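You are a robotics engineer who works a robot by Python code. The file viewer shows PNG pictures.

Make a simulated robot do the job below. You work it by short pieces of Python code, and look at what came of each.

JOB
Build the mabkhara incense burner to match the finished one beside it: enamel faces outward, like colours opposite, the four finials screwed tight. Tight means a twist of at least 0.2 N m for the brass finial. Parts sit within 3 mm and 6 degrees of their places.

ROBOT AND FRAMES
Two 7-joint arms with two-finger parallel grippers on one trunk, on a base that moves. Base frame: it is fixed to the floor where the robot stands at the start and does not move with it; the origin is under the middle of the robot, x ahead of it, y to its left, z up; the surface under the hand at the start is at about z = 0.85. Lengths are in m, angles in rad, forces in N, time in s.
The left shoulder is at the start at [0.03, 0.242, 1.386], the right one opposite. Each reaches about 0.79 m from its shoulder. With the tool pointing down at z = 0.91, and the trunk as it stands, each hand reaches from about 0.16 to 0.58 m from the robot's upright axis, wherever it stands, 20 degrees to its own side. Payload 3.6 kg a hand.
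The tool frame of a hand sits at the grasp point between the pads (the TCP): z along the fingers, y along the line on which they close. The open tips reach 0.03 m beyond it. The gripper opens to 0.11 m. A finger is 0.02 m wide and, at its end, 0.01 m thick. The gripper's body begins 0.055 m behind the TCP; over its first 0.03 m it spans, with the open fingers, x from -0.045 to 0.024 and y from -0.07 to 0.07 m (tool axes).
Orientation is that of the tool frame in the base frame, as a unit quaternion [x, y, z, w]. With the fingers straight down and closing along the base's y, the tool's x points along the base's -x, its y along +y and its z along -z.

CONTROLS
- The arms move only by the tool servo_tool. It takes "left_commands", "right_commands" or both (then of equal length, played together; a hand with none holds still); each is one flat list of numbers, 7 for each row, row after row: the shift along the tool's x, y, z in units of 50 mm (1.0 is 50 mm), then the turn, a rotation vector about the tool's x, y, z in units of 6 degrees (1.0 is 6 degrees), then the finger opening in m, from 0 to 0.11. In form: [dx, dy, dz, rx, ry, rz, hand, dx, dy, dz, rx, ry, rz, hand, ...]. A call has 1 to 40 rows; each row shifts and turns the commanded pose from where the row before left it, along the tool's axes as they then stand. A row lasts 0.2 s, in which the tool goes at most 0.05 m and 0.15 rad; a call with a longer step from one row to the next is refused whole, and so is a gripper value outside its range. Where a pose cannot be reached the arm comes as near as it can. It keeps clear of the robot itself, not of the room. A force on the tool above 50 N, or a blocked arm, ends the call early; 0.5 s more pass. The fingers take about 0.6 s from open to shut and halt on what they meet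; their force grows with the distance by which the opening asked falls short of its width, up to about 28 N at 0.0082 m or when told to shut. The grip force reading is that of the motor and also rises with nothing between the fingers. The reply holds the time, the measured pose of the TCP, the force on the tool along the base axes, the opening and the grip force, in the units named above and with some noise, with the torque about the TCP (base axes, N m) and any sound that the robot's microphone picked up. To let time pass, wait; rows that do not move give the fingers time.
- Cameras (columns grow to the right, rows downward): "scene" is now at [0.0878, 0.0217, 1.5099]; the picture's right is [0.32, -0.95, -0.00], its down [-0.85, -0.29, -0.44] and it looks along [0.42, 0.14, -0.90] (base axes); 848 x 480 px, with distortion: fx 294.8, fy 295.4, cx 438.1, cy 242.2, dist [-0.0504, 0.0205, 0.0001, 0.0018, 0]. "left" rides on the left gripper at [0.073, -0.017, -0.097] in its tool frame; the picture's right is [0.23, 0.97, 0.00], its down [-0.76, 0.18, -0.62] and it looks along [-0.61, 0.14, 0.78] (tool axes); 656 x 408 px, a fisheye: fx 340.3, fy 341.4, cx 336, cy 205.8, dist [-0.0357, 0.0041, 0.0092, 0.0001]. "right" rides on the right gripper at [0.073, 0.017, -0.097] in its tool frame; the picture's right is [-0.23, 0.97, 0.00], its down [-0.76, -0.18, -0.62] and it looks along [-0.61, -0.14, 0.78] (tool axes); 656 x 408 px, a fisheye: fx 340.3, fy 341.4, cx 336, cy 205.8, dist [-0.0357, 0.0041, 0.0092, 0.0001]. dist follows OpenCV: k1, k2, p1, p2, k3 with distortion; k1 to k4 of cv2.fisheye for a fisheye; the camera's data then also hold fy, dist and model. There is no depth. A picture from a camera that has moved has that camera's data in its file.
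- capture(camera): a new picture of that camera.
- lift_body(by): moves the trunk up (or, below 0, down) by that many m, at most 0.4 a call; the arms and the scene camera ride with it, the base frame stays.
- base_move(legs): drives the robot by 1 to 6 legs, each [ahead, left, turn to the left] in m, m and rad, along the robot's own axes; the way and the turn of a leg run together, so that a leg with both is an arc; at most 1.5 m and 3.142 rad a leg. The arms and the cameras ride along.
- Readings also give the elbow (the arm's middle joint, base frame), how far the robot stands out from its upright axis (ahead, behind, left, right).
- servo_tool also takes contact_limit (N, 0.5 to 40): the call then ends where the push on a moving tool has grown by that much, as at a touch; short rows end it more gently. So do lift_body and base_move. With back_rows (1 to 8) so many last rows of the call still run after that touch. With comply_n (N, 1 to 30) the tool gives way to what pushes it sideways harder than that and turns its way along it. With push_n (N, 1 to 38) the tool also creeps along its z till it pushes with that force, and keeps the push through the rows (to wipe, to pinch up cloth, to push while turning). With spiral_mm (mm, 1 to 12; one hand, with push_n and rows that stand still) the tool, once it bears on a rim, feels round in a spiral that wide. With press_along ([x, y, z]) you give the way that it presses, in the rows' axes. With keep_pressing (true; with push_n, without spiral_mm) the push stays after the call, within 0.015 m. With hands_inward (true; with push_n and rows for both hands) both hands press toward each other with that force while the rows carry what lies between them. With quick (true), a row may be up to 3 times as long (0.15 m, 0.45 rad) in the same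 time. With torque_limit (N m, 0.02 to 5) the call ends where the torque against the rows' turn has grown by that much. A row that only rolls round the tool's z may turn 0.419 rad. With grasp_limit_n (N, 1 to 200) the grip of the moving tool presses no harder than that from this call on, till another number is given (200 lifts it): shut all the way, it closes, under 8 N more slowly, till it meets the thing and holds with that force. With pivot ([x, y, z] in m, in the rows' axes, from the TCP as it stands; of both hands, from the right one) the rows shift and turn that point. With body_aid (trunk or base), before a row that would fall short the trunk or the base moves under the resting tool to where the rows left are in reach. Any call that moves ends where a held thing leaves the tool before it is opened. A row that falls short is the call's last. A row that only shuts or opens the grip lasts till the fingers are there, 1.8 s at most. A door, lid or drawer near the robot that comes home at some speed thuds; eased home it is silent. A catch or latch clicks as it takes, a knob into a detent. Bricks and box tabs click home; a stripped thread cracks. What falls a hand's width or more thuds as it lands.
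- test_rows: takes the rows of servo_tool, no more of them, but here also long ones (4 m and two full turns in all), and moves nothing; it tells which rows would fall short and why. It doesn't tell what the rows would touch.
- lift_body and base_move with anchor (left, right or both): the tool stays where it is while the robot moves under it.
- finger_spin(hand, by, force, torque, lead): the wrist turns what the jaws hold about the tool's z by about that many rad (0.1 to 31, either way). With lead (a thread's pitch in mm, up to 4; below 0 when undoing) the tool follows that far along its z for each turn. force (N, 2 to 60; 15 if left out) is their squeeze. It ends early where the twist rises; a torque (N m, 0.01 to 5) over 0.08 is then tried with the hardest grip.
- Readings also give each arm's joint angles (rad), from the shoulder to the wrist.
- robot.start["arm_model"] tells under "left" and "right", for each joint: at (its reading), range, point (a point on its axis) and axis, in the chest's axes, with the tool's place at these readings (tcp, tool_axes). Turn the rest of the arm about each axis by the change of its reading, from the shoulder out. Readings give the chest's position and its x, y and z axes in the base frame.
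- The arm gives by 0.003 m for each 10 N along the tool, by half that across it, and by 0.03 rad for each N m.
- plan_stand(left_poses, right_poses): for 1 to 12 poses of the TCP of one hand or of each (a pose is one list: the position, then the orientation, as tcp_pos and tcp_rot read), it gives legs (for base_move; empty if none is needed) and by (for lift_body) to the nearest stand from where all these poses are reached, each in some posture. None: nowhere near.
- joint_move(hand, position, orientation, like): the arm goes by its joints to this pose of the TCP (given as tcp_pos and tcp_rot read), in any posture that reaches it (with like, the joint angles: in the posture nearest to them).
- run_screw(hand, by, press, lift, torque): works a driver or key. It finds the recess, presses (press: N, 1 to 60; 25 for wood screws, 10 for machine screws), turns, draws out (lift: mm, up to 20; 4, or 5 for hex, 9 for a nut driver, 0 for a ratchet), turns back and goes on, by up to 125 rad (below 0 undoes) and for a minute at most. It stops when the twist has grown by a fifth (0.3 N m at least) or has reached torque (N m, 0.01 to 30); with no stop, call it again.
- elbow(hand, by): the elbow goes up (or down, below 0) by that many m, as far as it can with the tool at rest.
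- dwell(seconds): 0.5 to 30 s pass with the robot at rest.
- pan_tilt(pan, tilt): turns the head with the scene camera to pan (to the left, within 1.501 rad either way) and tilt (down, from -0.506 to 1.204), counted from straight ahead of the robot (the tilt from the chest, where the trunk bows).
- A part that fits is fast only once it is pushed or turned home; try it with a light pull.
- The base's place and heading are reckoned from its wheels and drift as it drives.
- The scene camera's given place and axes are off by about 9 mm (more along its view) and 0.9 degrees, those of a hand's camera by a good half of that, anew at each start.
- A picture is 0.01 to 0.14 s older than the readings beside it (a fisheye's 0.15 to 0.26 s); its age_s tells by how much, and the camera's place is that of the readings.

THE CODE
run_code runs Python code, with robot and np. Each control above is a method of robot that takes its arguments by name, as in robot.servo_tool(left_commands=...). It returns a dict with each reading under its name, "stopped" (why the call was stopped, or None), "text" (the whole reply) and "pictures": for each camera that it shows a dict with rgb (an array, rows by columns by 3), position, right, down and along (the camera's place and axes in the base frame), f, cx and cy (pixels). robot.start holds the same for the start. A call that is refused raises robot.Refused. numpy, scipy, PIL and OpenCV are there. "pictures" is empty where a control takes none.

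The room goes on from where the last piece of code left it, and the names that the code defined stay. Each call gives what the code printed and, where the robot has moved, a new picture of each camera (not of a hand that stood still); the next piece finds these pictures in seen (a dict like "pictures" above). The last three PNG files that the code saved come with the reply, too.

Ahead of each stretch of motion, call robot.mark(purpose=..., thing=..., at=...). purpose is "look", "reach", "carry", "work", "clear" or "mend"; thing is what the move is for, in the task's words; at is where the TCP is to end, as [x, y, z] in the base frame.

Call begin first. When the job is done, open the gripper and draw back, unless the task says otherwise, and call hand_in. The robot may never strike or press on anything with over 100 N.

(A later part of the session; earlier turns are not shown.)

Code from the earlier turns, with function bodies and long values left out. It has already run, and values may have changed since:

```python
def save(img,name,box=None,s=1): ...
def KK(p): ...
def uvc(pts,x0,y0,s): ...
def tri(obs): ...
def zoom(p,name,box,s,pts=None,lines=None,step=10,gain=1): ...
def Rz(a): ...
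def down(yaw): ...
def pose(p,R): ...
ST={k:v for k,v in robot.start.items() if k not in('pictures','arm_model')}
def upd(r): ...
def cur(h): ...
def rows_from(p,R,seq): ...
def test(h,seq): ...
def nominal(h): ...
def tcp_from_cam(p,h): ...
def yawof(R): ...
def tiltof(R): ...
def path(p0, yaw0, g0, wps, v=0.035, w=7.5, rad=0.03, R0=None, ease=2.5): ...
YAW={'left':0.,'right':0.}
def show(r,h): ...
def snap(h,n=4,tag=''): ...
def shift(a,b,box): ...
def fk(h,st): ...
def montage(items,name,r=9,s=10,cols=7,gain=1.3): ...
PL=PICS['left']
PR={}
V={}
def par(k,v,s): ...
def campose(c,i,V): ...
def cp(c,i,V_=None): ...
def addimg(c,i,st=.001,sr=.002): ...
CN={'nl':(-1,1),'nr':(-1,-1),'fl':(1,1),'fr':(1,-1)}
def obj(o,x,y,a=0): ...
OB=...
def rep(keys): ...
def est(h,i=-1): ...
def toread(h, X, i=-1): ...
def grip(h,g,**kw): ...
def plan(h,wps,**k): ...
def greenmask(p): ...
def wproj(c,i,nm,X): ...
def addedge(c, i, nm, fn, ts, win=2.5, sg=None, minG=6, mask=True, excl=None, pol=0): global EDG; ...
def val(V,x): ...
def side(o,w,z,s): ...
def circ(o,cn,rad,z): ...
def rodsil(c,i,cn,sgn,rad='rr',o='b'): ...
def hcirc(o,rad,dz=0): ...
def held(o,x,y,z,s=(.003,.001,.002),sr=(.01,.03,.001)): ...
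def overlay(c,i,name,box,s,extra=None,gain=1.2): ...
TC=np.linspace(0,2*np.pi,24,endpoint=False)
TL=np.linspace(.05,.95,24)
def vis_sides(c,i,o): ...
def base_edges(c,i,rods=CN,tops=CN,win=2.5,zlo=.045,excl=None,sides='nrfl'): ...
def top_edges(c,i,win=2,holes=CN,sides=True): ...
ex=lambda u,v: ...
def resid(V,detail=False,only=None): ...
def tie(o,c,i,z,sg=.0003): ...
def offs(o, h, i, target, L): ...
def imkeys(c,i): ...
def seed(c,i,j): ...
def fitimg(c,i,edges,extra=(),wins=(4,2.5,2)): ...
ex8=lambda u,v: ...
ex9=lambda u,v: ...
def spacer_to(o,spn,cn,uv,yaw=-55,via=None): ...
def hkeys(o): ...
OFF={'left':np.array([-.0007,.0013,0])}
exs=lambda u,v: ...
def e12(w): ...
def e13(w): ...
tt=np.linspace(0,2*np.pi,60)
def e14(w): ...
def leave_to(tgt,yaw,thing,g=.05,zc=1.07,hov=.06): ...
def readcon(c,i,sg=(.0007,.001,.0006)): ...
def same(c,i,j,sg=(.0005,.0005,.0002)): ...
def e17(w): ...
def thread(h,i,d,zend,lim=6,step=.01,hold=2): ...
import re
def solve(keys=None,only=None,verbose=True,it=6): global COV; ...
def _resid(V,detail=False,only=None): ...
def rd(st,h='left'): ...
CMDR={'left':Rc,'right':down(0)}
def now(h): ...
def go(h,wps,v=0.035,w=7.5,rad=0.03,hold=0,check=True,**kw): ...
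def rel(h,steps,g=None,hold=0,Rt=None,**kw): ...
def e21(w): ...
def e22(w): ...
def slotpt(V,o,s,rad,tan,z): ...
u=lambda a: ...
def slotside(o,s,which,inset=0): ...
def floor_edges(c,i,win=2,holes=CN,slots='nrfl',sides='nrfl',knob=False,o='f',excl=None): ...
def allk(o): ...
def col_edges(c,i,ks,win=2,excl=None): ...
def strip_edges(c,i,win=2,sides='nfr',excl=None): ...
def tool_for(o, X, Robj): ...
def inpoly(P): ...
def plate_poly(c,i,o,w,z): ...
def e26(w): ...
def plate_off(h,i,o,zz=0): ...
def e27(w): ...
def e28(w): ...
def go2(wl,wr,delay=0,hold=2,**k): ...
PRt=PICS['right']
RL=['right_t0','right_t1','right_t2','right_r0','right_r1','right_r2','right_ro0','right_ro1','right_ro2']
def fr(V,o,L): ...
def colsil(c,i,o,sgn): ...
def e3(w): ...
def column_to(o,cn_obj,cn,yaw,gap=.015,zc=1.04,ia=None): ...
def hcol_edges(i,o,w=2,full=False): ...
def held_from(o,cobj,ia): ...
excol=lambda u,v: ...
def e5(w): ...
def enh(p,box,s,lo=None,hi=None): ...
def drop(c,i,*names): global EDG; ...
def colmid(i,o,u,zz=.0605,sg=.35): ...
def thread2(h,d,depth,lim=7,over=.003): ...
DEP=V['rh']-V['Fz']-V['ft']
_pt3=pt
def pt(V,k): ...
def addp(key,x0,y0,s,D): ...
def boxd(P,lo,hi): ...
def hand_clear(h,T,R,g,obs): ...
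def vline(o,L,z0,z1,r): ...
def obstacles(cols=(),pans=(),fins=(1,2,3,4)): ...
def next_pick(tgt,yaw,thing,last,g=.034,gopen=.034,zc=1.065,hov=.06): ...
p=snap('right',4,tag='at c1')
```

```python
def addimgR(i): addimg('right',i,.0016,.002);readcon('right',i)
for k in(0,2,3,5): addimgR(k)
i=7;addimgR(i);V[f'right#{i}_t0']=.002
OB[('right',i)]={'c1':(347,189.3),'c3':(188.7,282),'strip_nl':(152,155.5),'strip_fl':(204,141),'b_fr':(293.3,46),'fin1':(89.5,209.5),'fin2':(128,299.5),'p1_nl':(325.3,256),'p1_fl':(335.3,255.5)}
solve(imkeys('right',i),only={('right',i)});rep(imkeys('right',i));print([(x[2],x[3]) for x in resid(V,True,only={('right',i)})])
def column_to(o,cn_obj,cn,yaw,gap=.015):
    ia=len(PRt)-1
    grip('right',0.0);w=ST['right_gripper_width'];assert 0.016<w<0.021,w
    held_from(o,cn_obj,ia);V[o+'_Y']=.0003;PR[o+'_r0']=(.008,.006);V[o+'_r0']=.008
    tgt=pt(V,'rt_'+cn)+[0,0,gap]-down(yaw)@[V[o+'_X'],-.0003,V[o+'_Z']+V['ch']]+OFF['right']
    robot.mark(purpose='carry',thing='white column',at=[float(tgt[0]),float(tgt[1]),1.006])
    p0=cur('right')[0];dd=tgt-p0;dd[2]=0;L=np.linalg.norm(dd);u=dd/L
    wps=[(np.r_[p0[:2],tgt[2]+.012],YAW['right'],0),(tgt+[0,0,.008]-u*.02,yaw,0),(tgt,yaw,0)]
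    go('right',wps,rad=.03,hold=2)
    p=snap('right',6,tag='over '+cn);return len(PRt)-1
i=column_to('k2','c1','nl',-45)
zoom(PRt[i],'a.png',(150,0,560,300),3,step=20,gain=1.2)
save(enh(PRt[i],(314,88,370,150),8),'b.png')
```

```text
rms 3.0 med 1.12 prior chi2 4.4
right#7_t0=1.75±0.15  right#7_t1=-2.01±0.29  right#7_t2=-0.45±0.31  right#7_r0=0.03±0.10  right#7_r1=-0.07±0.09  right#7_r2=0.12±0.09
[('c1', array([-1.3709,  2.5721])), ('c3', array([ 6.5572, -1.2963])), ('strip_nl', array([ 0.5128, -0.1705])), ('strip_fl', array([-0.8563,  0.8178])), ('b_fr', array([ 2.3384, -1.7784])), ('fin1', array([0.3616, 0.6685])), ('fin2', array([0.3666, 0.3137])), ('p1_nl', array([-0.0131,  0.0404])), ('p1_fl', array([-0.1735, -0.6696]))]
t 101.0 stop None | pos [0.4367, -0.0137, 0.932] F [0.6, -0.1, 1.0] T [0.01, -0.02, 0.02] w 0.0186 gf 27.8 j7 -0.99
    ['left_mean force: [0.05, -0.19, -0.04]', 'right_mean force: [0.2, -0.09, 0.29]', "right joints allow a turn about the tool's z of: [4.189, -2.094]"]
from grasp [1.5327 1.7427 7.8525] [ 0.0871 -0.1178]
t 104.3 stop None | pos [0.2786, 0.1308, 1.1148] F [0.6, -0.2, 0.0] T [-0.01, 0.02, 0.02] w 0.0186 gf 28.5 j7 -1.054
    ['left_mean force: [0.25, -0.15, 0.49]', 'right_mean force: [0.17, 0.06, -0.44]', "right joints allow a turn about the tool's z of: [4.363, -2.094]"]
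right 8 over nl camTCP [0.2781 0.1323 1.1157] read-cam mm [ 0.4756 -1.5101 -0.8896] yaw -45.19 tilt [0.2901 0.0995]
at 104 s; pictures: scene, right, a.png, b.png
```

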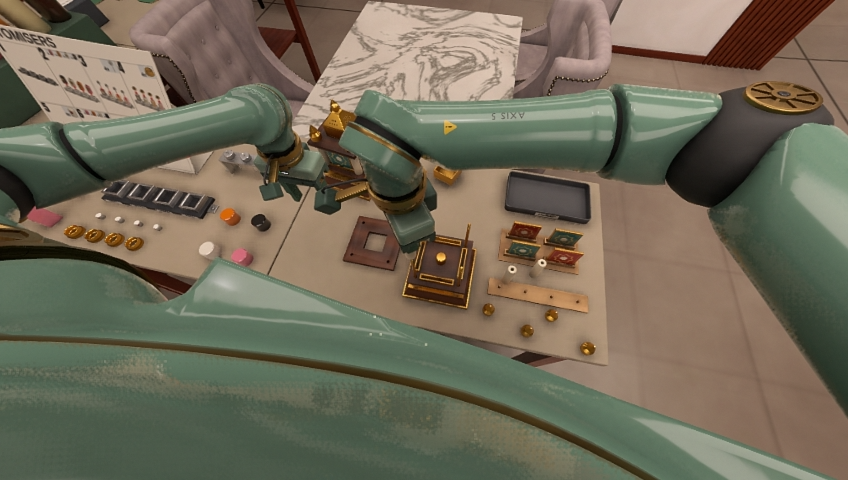

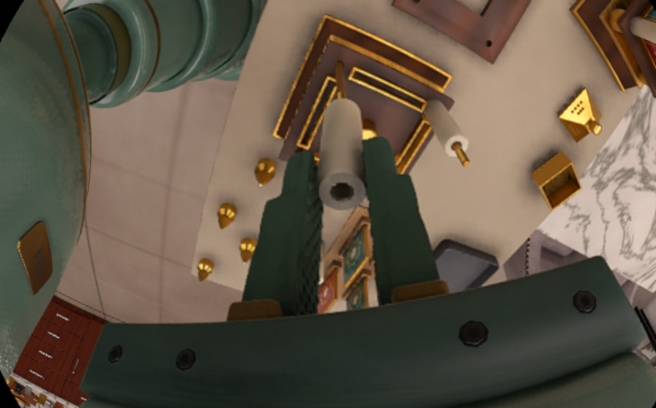

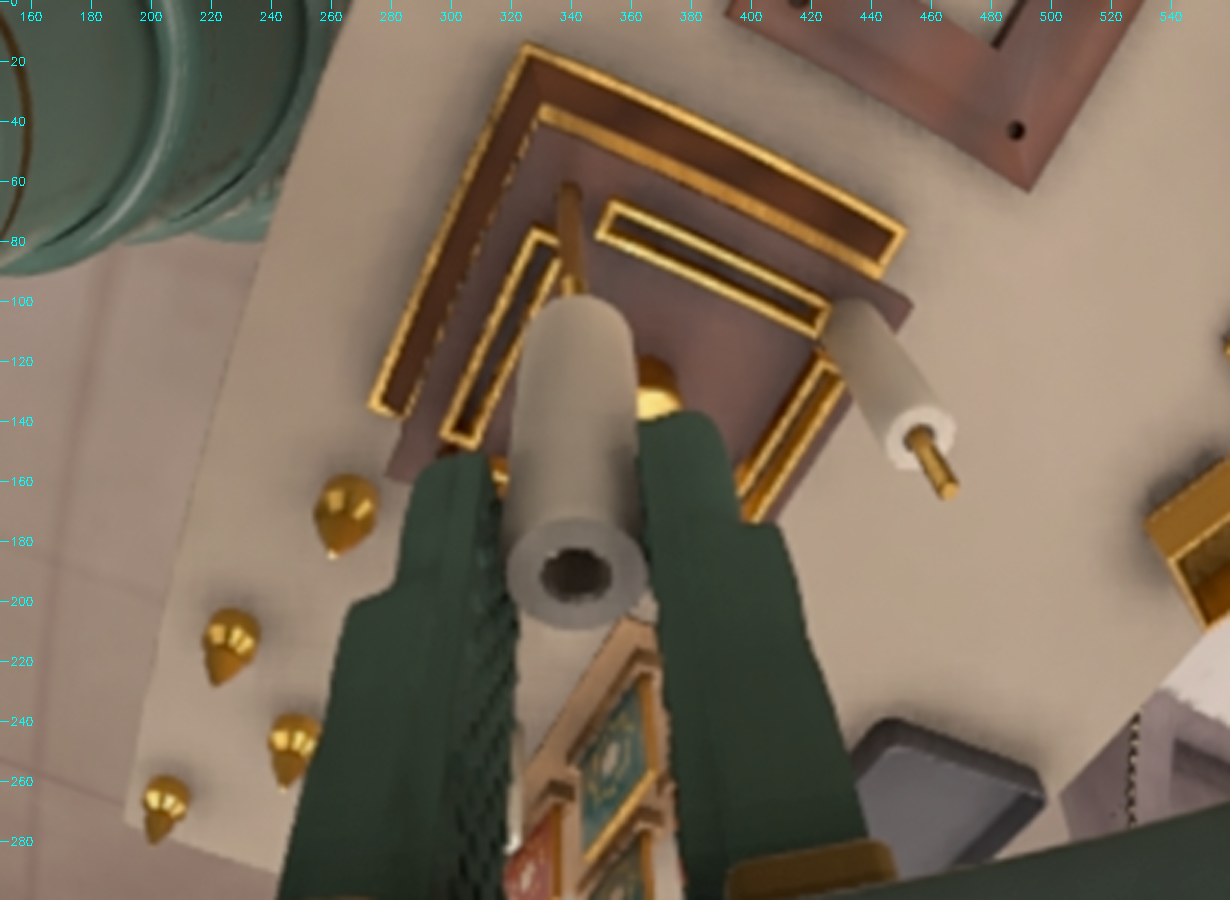

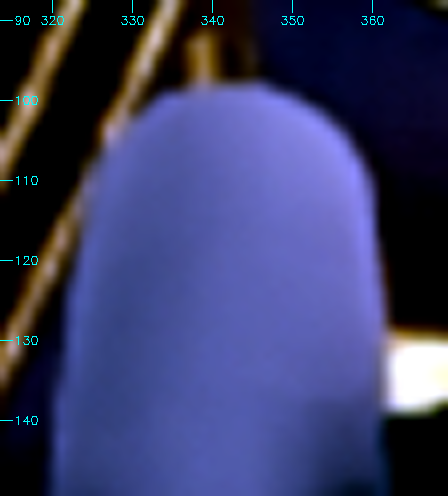

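```python
par('c3_z',.002,.003);par('c4_z',0,.001);par('c3_tx',0,.02)
_fr3=fr
def fr(V,o,L):
    X=_fr3(V,o,L)
    if o in('c3','c4'): X=X+[0,0,V[o+'_z']]
    return X
OB[('right',7)].pop('b_fr')
addedge('right',7,'b1r',side('b','bs','bh1','r'),TL,3)
solve();col_edges('right',7,['c3']);solve()
rep(['c3_x','c3_y','c3_z','c4_x','c4_y','c4_z','ch','sth','c1_x','c1_y']+imkeys('right',7)+RL)
print([(x[0][0],x[1],x[2],x[3].round(1)) for x in resid(V,True) if x[2] in('c3','c1','c2')])
def fitcol(i,o,umid,OBp,edges):
    addimgR(i)
    for a,b in zip(imkeys('right',i),imkeys('right',5)): V[a]=V[b]
    OB[('right',i)]=OBp;solve(imkeys('right',i),only={('right',i)})
    def e(w):
        edges(w);hcol_edges(i,o,w+1);colmid(i,o,umid)
        addedge('right',i,'H'+o+'b',hcirc(o,'cr4','ch'),np.radians(np.linspace(-55,65,16)),w+1,mask=False,sg=.3)
    fitimg('right',i,e,wins=(3,2,2),extra=hkeys(o))
held_from('k2','c1',7);PR['k2_r0']=(.005,.01)
i=8
excol=lambda u,v:(316<u<368 and 95<v<214)
exc1=lambda u,v:excol(u,v) or (422<u<470 and 97<v<160)
def e8(w):
    base_edges('right',i,rods=['nl'],tops=['fl'],sides='',zlo=.08,win=w,excl=excol)
    floor_edges('right',i,o='F',holes=[],slots='nl',sides='',win=w,excl=exc1)
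    addedge('right',i,'b2l',side('b','bs2','bh2','l'),TL,1.5,excl=excol)
    for s in 'rf': addedge('right',i,'t'+s,side('t','ts','tt',s),TL,w)
    addedge('right',i,'thfr',circ('t','fr','thr','tt'),TC[::2],1.5,sg=.25)
fitcol(i,'k2',341.6,{'rt_fl':(465.7,163.5),'th_fr':(488.3,43),'t_fr':(492.5,63.5),'fin1':(260,184.3),'fin2':(221.7,228),'fin4':(201.3,280.5),'b1_nr':(272,135)},e8)
d=offs('k2','right',i,pt(V,'rt_nl'),V['ch']);print(d*1000,est('right',i)[1].T@d*1000)
overlay('right',i,'a.png',(260,0,500,220),5,extra=[('w',circ('b','nl','rr','rh')(V,tt)),('H',hcirc('k2','cb','ch')(V,tt))])
```

```text
rms 0.69 med 0.31 prior chi2 132.2
rms 0.69 med 0.31 prior chi2 131.8
c3_x=359.74±0.33  c3_y=-59.83±0.34  c3_z=5.38±0.23  c4_x=398.47±0.43  c4_y=-118.92±0.54  c4_z=-0.17±0.46  ch=72.27±0.26  sth=4.70±0.57  c1_x=437.49±0.36  c1_y=-14.08±0.33  right#7_t0=2.36±0.38  right#7_t1=-1.81±0.39  right#7_t2=-0.02±0.45  right#7_r0=0.01±0.10  right#7_r1=0.00±0.10  right#7_r2=0.04±0.08  right_t0=-2.36±0.30  right_t1=-1.58±0.21  right_t2=7.00±0.49  right_r0=0.36±0.06  right_r1=0.50±0.07  right_r2=0.24±0.07  right_ro0=-0.48±0.44  right_ro1=0.70±0.55  right_ro2=0.09±0.48
[('s', 0, 'c1', array([ 0.1, -0. ])), ('s', 0, 'c2', array([0.1, 0.1])), ('s', 0, 'c3', array([0. , 0.1])), ('l', 12, 'c2', array([0.1, 0.6])), ('l', 12, 'c3', array([0.2, 0.4])), ('l', 13, 'c2', array([0.6, 0.5])), ('l', 13, 'c3', array([-0.3,  0.2])), ('l', 14, 'c3', array([0.4, 0.5])), ('l', 14, 'c1', array([0.4, 1.3])), ('l', 21, 'c2', array([0.1, 0.7])), ('l', 21, 'c3', array([0.2, 0.3])), ('l', 7, 'c1', array([0.4, 0.7])), ('l', 26, 'c1', array([-0.2,  0.2])), ('l', 26, 'c2', array([-0.4,  0.4])), ('l', 26, 'c3', array([-0.6,  0.2])), ('l', 29, 'c3', array([0. , 0.5])), ('r', 0, 'c1', array([ 0.1, -0. ])), ('r', 2, 'c2',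 array([0. , 0.6])), ('r', 2, 'c3', array([-0.2,  0.4])), ('r', 3, 'c2', array([-0.5,  0.5])), ('r', 3, 'c3', array([0. , 1.2])), ('r', 5, 'c3', array([0., 0.])), ('r', 7, 'c1', array([-0.2,  1.7])), ('r', 7, 'c3', array([-0.1,  1.2]))]
from grasp [0.7468 1.9779 9.421 ] [ 0.0946 -0.0387]
rms 0.78 med 0.59 prior chi2 7.5
rms 0.74 med 0.36 prior chi2 8.1
rms 0.74 med 0.36 prior chi2 8.2
right#8_t0=2.02±0.18  right#8_t1=-2.22±0.20  right#8_t2=-0.76±0.21  right#8_r0=-0.16±0.05  right#8_r1=-0.13±0.06  right#8_r2=-0.04±0.04  k2_X=0.93±0.22  k2_Y=0.23±0.08  k2_Z=9.15±0.31  k2_r0=-0.12±0.12  k2_r1=0.16±0.12
T [ 280.1455  130.095  1114.9298] read-T [-1.5455  0.705  -0.1298]
[ -0.1731  -0.5779 -13.5381] [-0.2086 -0.5915 13.537 ]
at 104 s; pictures: a.png
```

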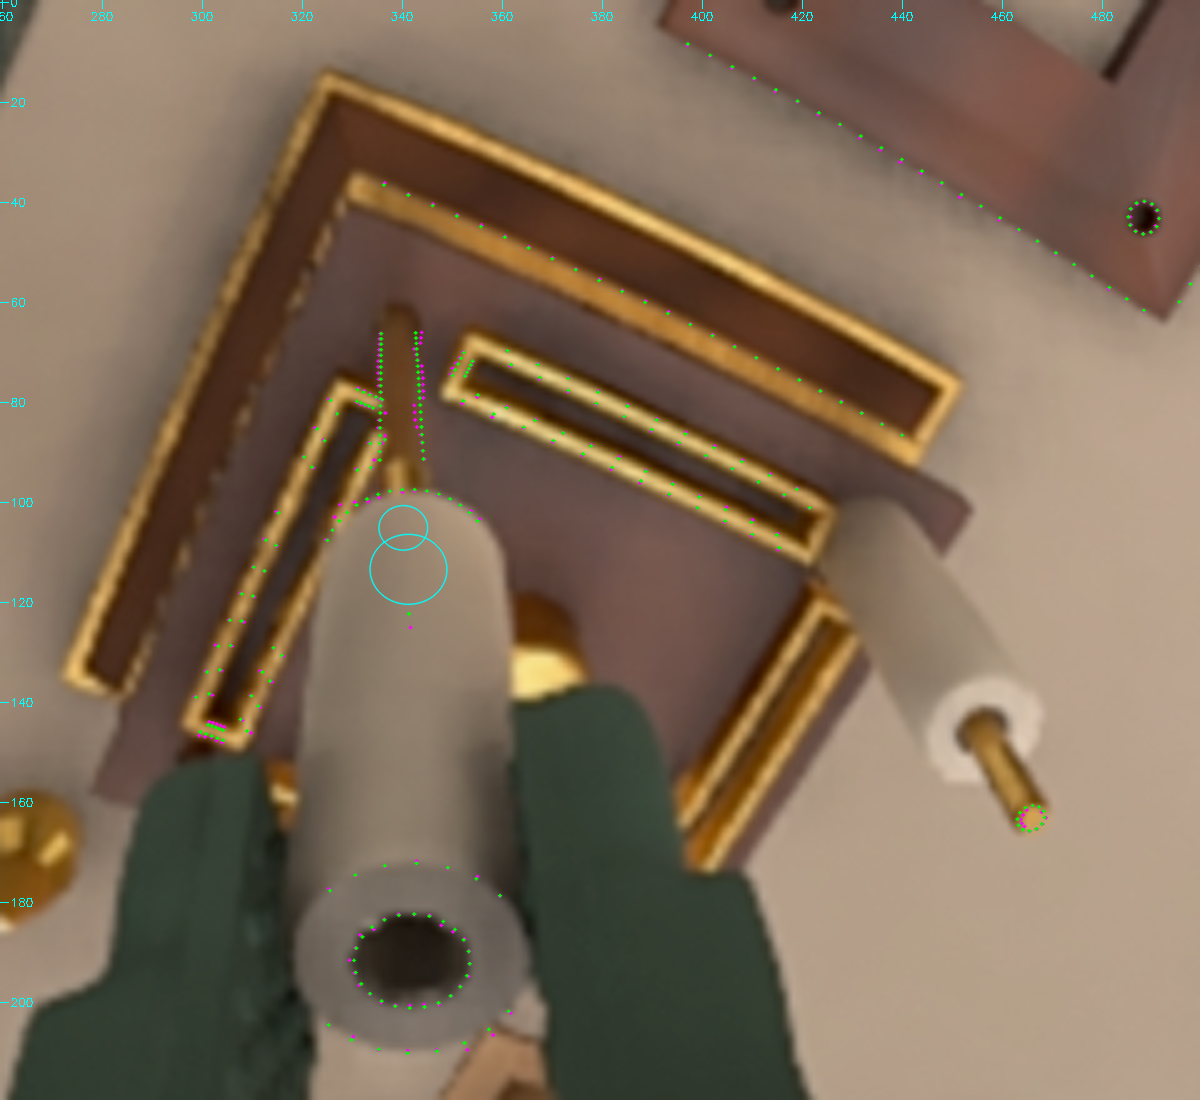

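```python
r=thread2('right',np.array([-.00005,-.00045,d[2]]),DEP)
p=snap('right',4,tag='k2 down')
zoom(p,'a.png',(100,0,560,320),3,step=20,gain=1.2)
```

```text
t 110.5 stop stopped in row 21 (right hand): the force on the tool changed by as much as was asked; the commanded pose now lies on the row's line, as far along as the tool got | pos [0.2804, 0.1313, 1.0077] F [-0.4, 0.3, 1.0] T [0.01, 0.01, 0.0] w 0.0186 gf 27.7 j7 -1.056
    ["right joints allow a turn about the tool's z of: [4.363, -2.094]", "stopped in row 21 (right hand): the force on the tool changed by as much as was asked; the commanded pose now lies on the row's line, as far along as the tool got"]
moved [   1.8    0.5 -107.1] to seat 109.09523618613503 left over 1.9952361861350494
right 9 k2 down camTCP [0.2793 0.1311 1.0057] read-cam mm [1.053  0.1537 1.9932] yaw -45.14 tilt [ 0.2738 -0.0157]
at 110 s; pictures: scene, right, a.png
```

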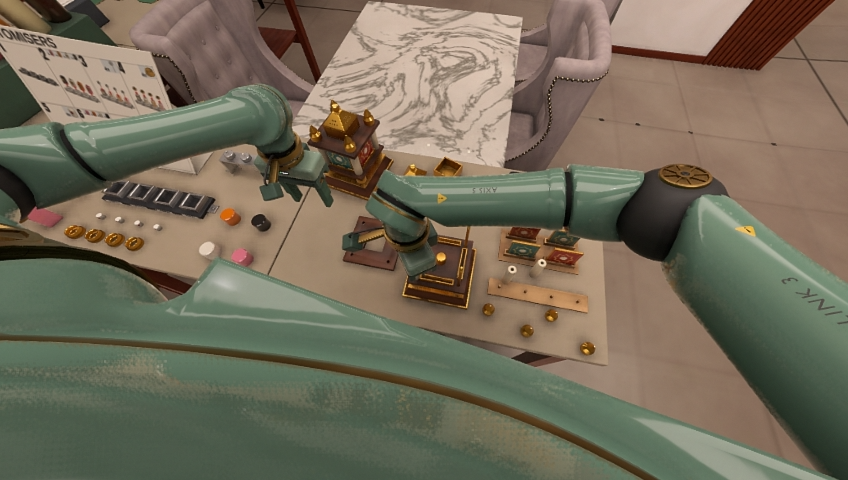

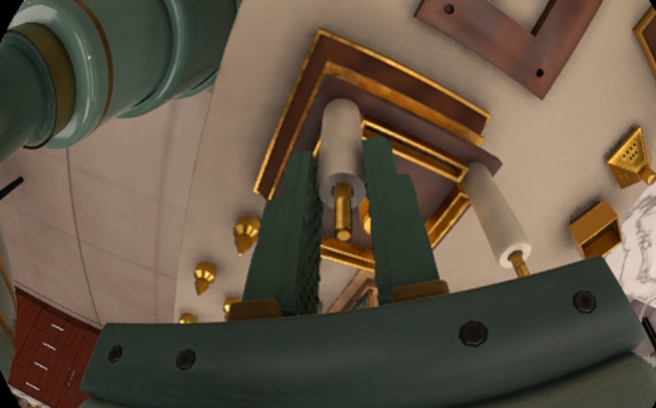

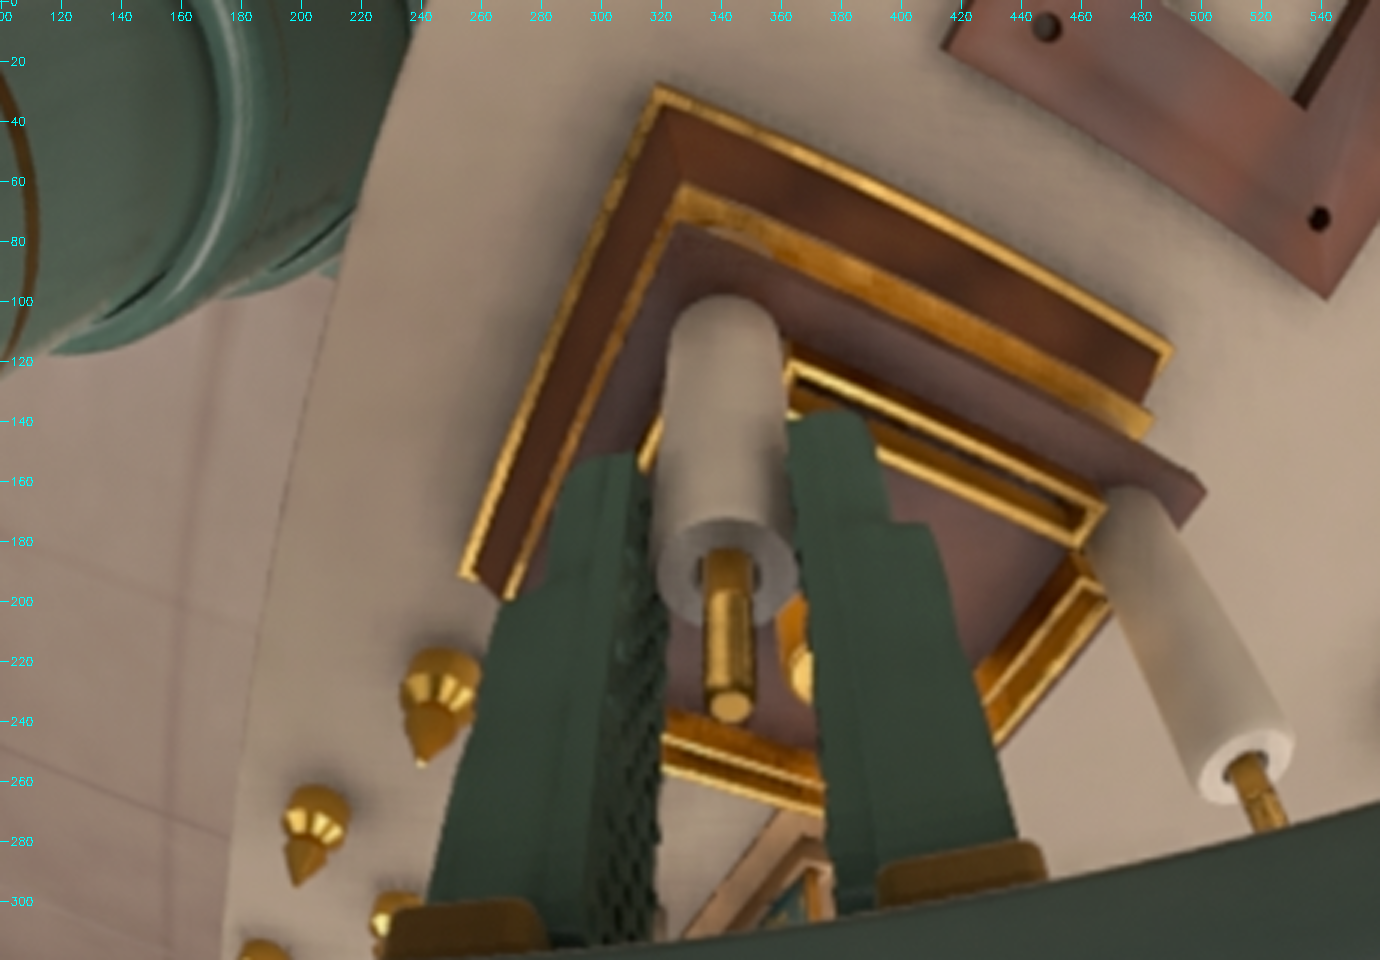

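```python
OFF['right']=np.array([V['right_ro0'],V['right_ro1'],V['right_ro2']])
next_pick(pt(V,'c3')+[0,0,.009]+OFF['right'],0,'third white column','white column')
p=snap('right',4,tag='at c3')
zoom(p,'a.png',(130,0,560,320),3,step=20,gain=1.3)
```

```text
t 111.0 stop None | pos [0.2808, 0.1316, 1.0073] F [-0.9, 0.7, 0.1] T [-0.03, 0.01, 0.01] w 0.0344 gf 0.1 j7 -1.058
    ['left_mean force: [0.45, -0.01, -0.22]', 'right_mean force: [-0.13, 0.12, 0.1]', "right joints allow a turn about the tool's z of: [4.363, -2.094]"]
t 114.3 stop None | pos [0.3578, -0.061, 0.9357] F [0.6, 0.5, 0.0] T [0.01, -0.02, 0.03] w 0.0344 gf 0.1 j7 -1.965
    ['left_mean force: [0.29, -0.09, 0.02]', 'right_mean force: [0.15, 0.24, -0.29]', "right joints allow a turn about the tool's z of: [5.411, -1.222]"]
right 10 at c3 camTCP [ 0.357  -0.0604  0.9363] read-cam mm [ 0.756  -0.6035 -0.5521] yaw -0.16 tilt [0.2772 0.0067]
at 114 s; pictures: scene, right, a.png
```

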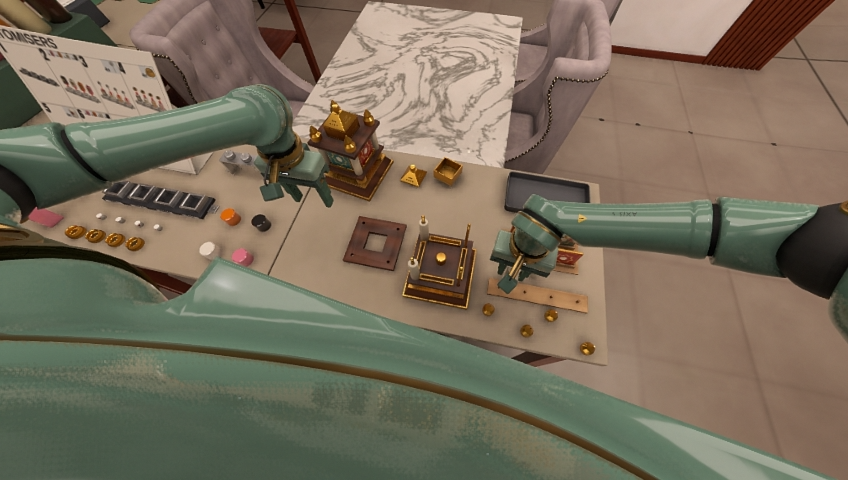

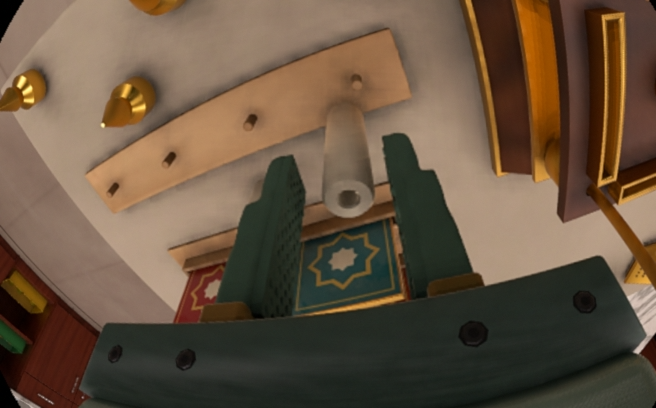

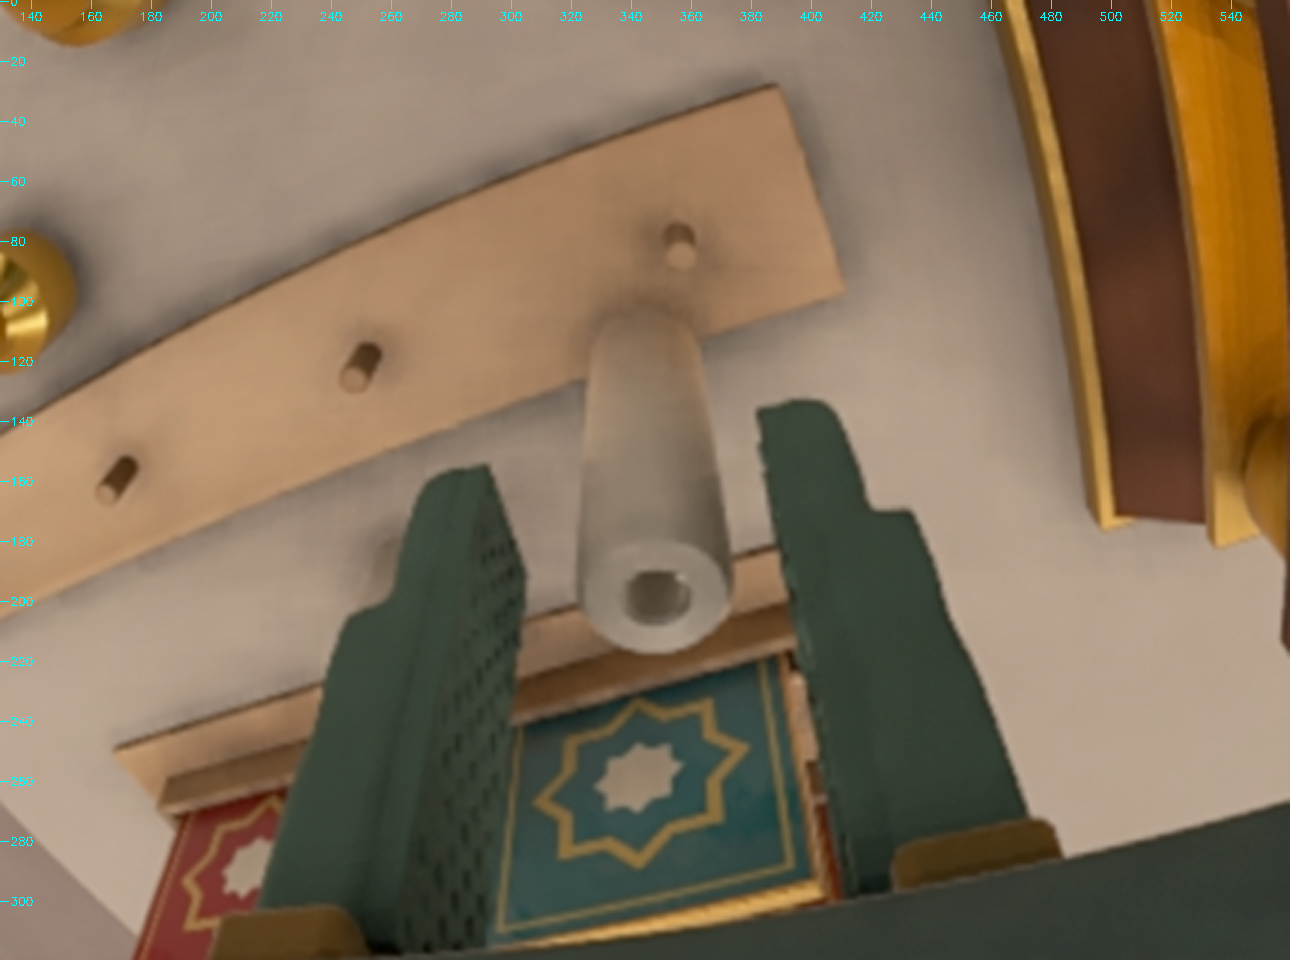

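```python
i=10;addimgR(i);V[f'right#{i}_t0']=.002
OB[('right',i)]={'c3':(348.3,198.6),'strip_nl':(389,28),'strip_fl':(411.5,96.5),'strip_fr':(114,212),'strip_nr':(85,175),'fin3':(102,126.3),'b1_fr':(497,176),'b2_fr':(534,182)}
solve(imkeys('right',i),only={('right',i)});col_edges('right',i,['c3']);floor_edges('right',i,o='F',holes=[],slots='r',sides='r');solve();rep(imkeys('right',i)+['c3_x','c3_y','c3_z','ch']);print([(x[2],x[3].round(1)) for x in resid(V,True,only={('right',i)})][:9])
T,Rt=est('right',i);dd=pt(V,'c3')-T;print(dd*1000)
rel('right',[[dd[0]-.0005,dd[1]-.0003,0]])
V[f'right#{i}_t0']+=0
def column_to(o,cn_obj,cn,yaw,gap=.015,shift=np.zeros(3)):
    ia=len(PRt)-1
    grip('right',0.0);w=ST['right_gripper_width'];assert 0.016<w<0.021,w
    held_from(o,cn_obj,ia);V[o+'_Y']=.0003;PR[o+'_r0']=(.004,.01);V[o+'_r0']=.004
    V[o+'_X']-=(CMDR['right'].T@shift)[0];PR[o+'_X']=(V[o+'_X'],.001)
    tgt=pt(V,'rt_'+cn)+[0,0,gap]-down(yaw)@[V[o+'_X'],0,V[o+'_Z']+V['ch']]+OFF['right']
    robot.mark(purpose='carry',thing='white column',at=[float(tgt[0]),float(tgt[1]),1.007])
    p0=cur('right')[0];dd=tgt-p0;dd[2]=0;L=np.linalg.norm(dd);u=dd/L
    wps=[(np.r_[p0[:2],1.03],YAW['right'],0),(np.r_[p0[:2],tgt[2]+.012],(YAW['right']+yaw)/2,0),(tgt+[0,0,.008]-u*.02,yaw,0),(tgt,yaw,0)]
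    go('right',wps,rad=.03,hold=2)
    p=snap('right',6,tag='over '+cn);return len(PRt)-1
i=column_to('k3','c3','nr',-20,shift=np.array([dd[0]-.0005,dd[1]-.0003,0]))
zoom(PRt[i],'a.png',(150,0,560,300),3,step=20,gain=1.2)
save(enh(PRt[i],(314,88,370,150),8),'b.png')
```

```text
rms 0.97 med 0.36 prior chi2 3.8
rms 0.69 med 0.31 prior chi2 145.2
right#10_t0=1.27±0.35  right#10_t1=-1.27±0.32  right#10_t2=-0.44±0.39  right#10_r0=0.05±0.08  right#10_r1=-0.05±0.09  right#10_r2=-0.14±0.07  c3_x=359.69±0.33  c3_y=-59.72±0.31  c3_z=5.49±0.21  ch=72.20±0.26
[('c3', array([-0.3,  0.4])), ('strip_nl', array([0.1, 0.5])), ('strip_fl', array([-0.3, -0.2])), ('strip_fr', array([0.1, 0.9])), ('strip_nr', array([ 0. , -0.1])), ('fin3', array([ 0.1, -1. ])), ('b1_fr', array([0.1, 0.2])), ('b2_fr', array([0.5, 1. ])), ('topc3', array([ 0.1,  0.4, 23. ]))]
[ 1.3819  1.9479 -7.2761]
t 115.0 stop None | pos [0.359, -0.059, 0.9361] F [-0.5, 0.9, -0.1] T [-0.02, -0.01, -0.03] w 0.0344 gf 0.0 j7 -1.963
    ["right joints allow a turn about the tool's z of: [5.411, -1.222]"]
t 115.5 stop None | pos [0.3593, -0.0588, 0.9357] F [-0.2, -0.3, -0.2] T [0.03, -0.02, 0.01] w 0.0178 gf 27.6 j7 -1.965
    ['left_mean force: [-0.3, 0.0, 0.18]', 'right_mean force: [0.14, -0.14, -0.04]', "right joints allow a turn about the tool's z of: [5.411, -1.222]"]
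from grasp [-1.3305  1.9479  7.2857] [ 0.3229 -0.0574]
t 118.2 stop None | pos [0.2905, 0.0406, 1.1155] F [0.4, 0.5, -0.2] T [0.02, 0.0, 0.0] w 0.0178 gf 27.8 j7 -1.412
    ['left_mean force: [0.2, 0.5, 0.0]', 'right_mean force: [-0.01, 0.2, -0.76]', "right joints allow a turn about the tool's z of: [4.887, -1.745]"]
right 11 over nr camTCP [0.2889 0.0416 1.1143] read-cam mm [ 1.6473 -0.9846  1.161 ] yaw -20.11 tilt [0.3914 0.2681]
at 118 s; pictures: scene, right, a.png, b.png
```

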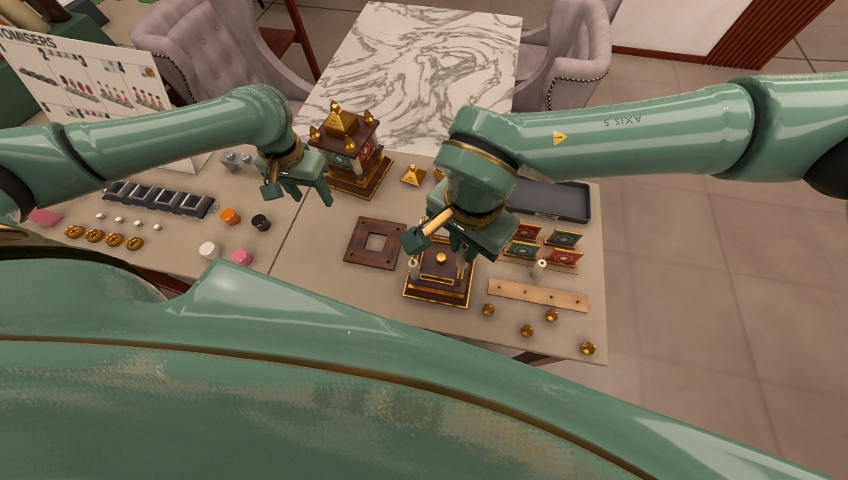

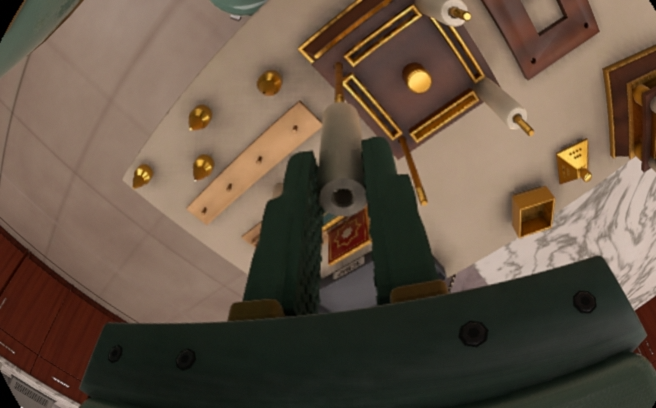

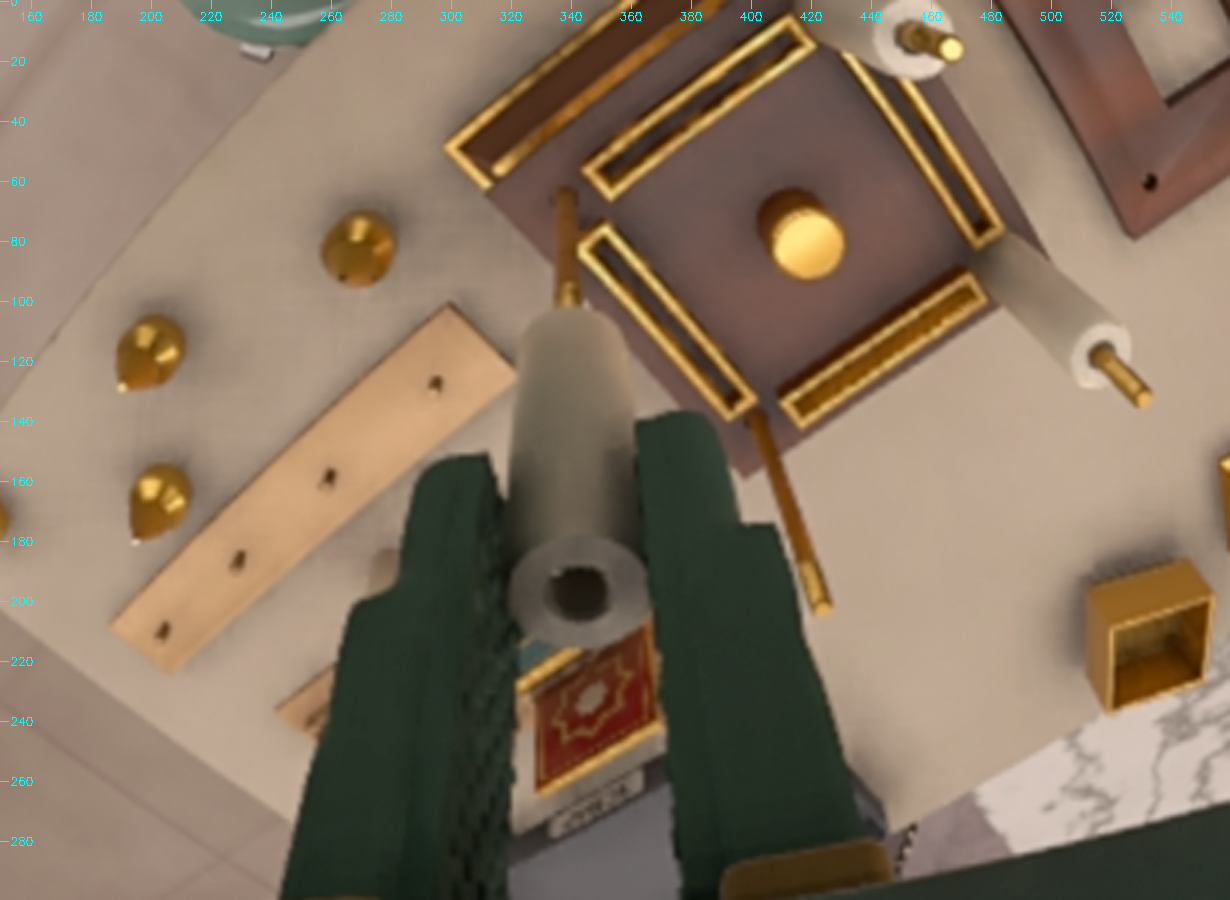

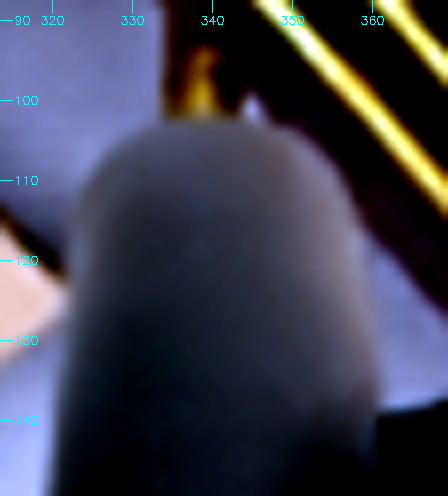

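```python
i=11
excol=lambda u,v:(316<u<368 and 99<v<218)
exc1=lambda u,v:excol(u,v) or (470<u<530 and 78<v<132) or (415<u<470 and v<28)
def e11(w):
    base_edges('right',i,rods=['nr','fr'],tops=['fl','nl','fr'],sides='',zlo=.08,win=w,excl=excol)
    floor_edges('right',i,o='F',holes=[],slots='nrl',sides='rf',win=w,excl=exc1)
    addedge('right',i,'thfr',circ('t','fr','thr','tt'),TC[::2],1.5,sg=.25)
fitcol(i,'k3',340.6,{'rt_fl':(531,132.7),'rt_nl':(466.7,15.7),'rt_fr':(423.3,202.3),'th_fr':(533,60.3),'fin2':(190.3,128.7),'fin3':(194.5,180.5),'b1_nr':(297.5,49)},e11)
d=offs('k3','right',i,pt(V,'rt_nr'),V['ch']);print(d*1000,est('right',i)[1].T@d*1000)
print([(x[2],x[3].round(2)) for x in resid(V,True,only={('right',i)}) if x[2][:3] in('rod','rto','Hk3')])
overlay('right',i,'a.png',(290,0,540,220),5,extra=[('w',circ('b','nr','rr','rh')(V,tt)),('H',hcirc('k3','cb','ch')(V,tt))])
assert np.abs(d[:2]).max()<.003
r=thread2('right',d,DEP)
p=snap('right',4,tag='k3 down')
zoom(p,'b.png',(100,0,560,320),3,step=20,gain=1.2)
```

```text
rms 0.48 med 0.48 prior chi2 2.6
rms 0.8 med 0.37 prior chi2 5.2
rms 0.8 med 0.38 prior chi2 5.1
right#11_t0=1.24±0.15  right#11_t1=-1.31±0.14  right#11_t2=1.16±0.15  right#11_r0=0.01±0.04  right#11_r1=-0.18±0.05  right#11_r2=0.00±0.04  k3_X=-0.41±0.22  k3_Y=0.05±0.09  k3_Z=7.32±0.30  k3_r0=0.33±0.12  k3_r1=0.06±0.12
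T [ 290.091    40.2718 1115.4947] read-T [0.409  0.3282 0.0053]
[  0.517   -0.7731 -15.8774] [-0.6291 -0.674  15.8778]
[('rodnr-1', array([ 0.34,  0.65, 20.  ])), ('rodnr1', array([ 0.06,  0.74, 18.  ])), ('rodfr-1', array([ 0.31,  0.29, 17.  ])), ('rodfr1', array([-0.28,  0.2 , 20.  ])), ('rtopfl', array([ 0.32,  0.26, 12.  ])), ('rtopnl', array([-0.11,  0.15, 12.  ])), ('rtopfr', array([ 0.17,  0.29, 12.  ])), ('Hk3o', array([ 0.34,  0.68, 13.  ])), ('Hk3i', array([-0.38,  0.66, 24.  ])), ('Hk3mid', array([0.07, 0.  , 1.  ])), ('Hk3b', array([ 0.05,  0.63, 16.  ]))]
t 124.4 stop stopped in row 21 (right hand): the force on the tool changed by as much as was asked; the commanded pose now lies on the row's line, as far along as the tool got | pos [0.291, 0.0395, 1.0055] F [-0.8, 0.1, 0.8] T [-0.01, 0.02, -0.01] w 0.0179 gf 28.3 j7 -1.391
    ["right joints allow a turn about the tool's z of: [4.712, -1.92]", "stopped in row 21 (right hand): the force on the tool changed by as much as was asked; the commanded pose now lies on the row's line, as far along as the tool got"]
moved [   0.5   -1.1 -110. ] to seat 111.43454352025927 left over 1.4345435202593877
right 12 k3 down camTCP [0.2906 0.0394 1.0049] read-cam mm [0.4015 0.1343 0.5651] yaw -20.06 tilt [0.3966 0.2826]
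at 124 s; pictures: scene, right, a.png, b.png
```

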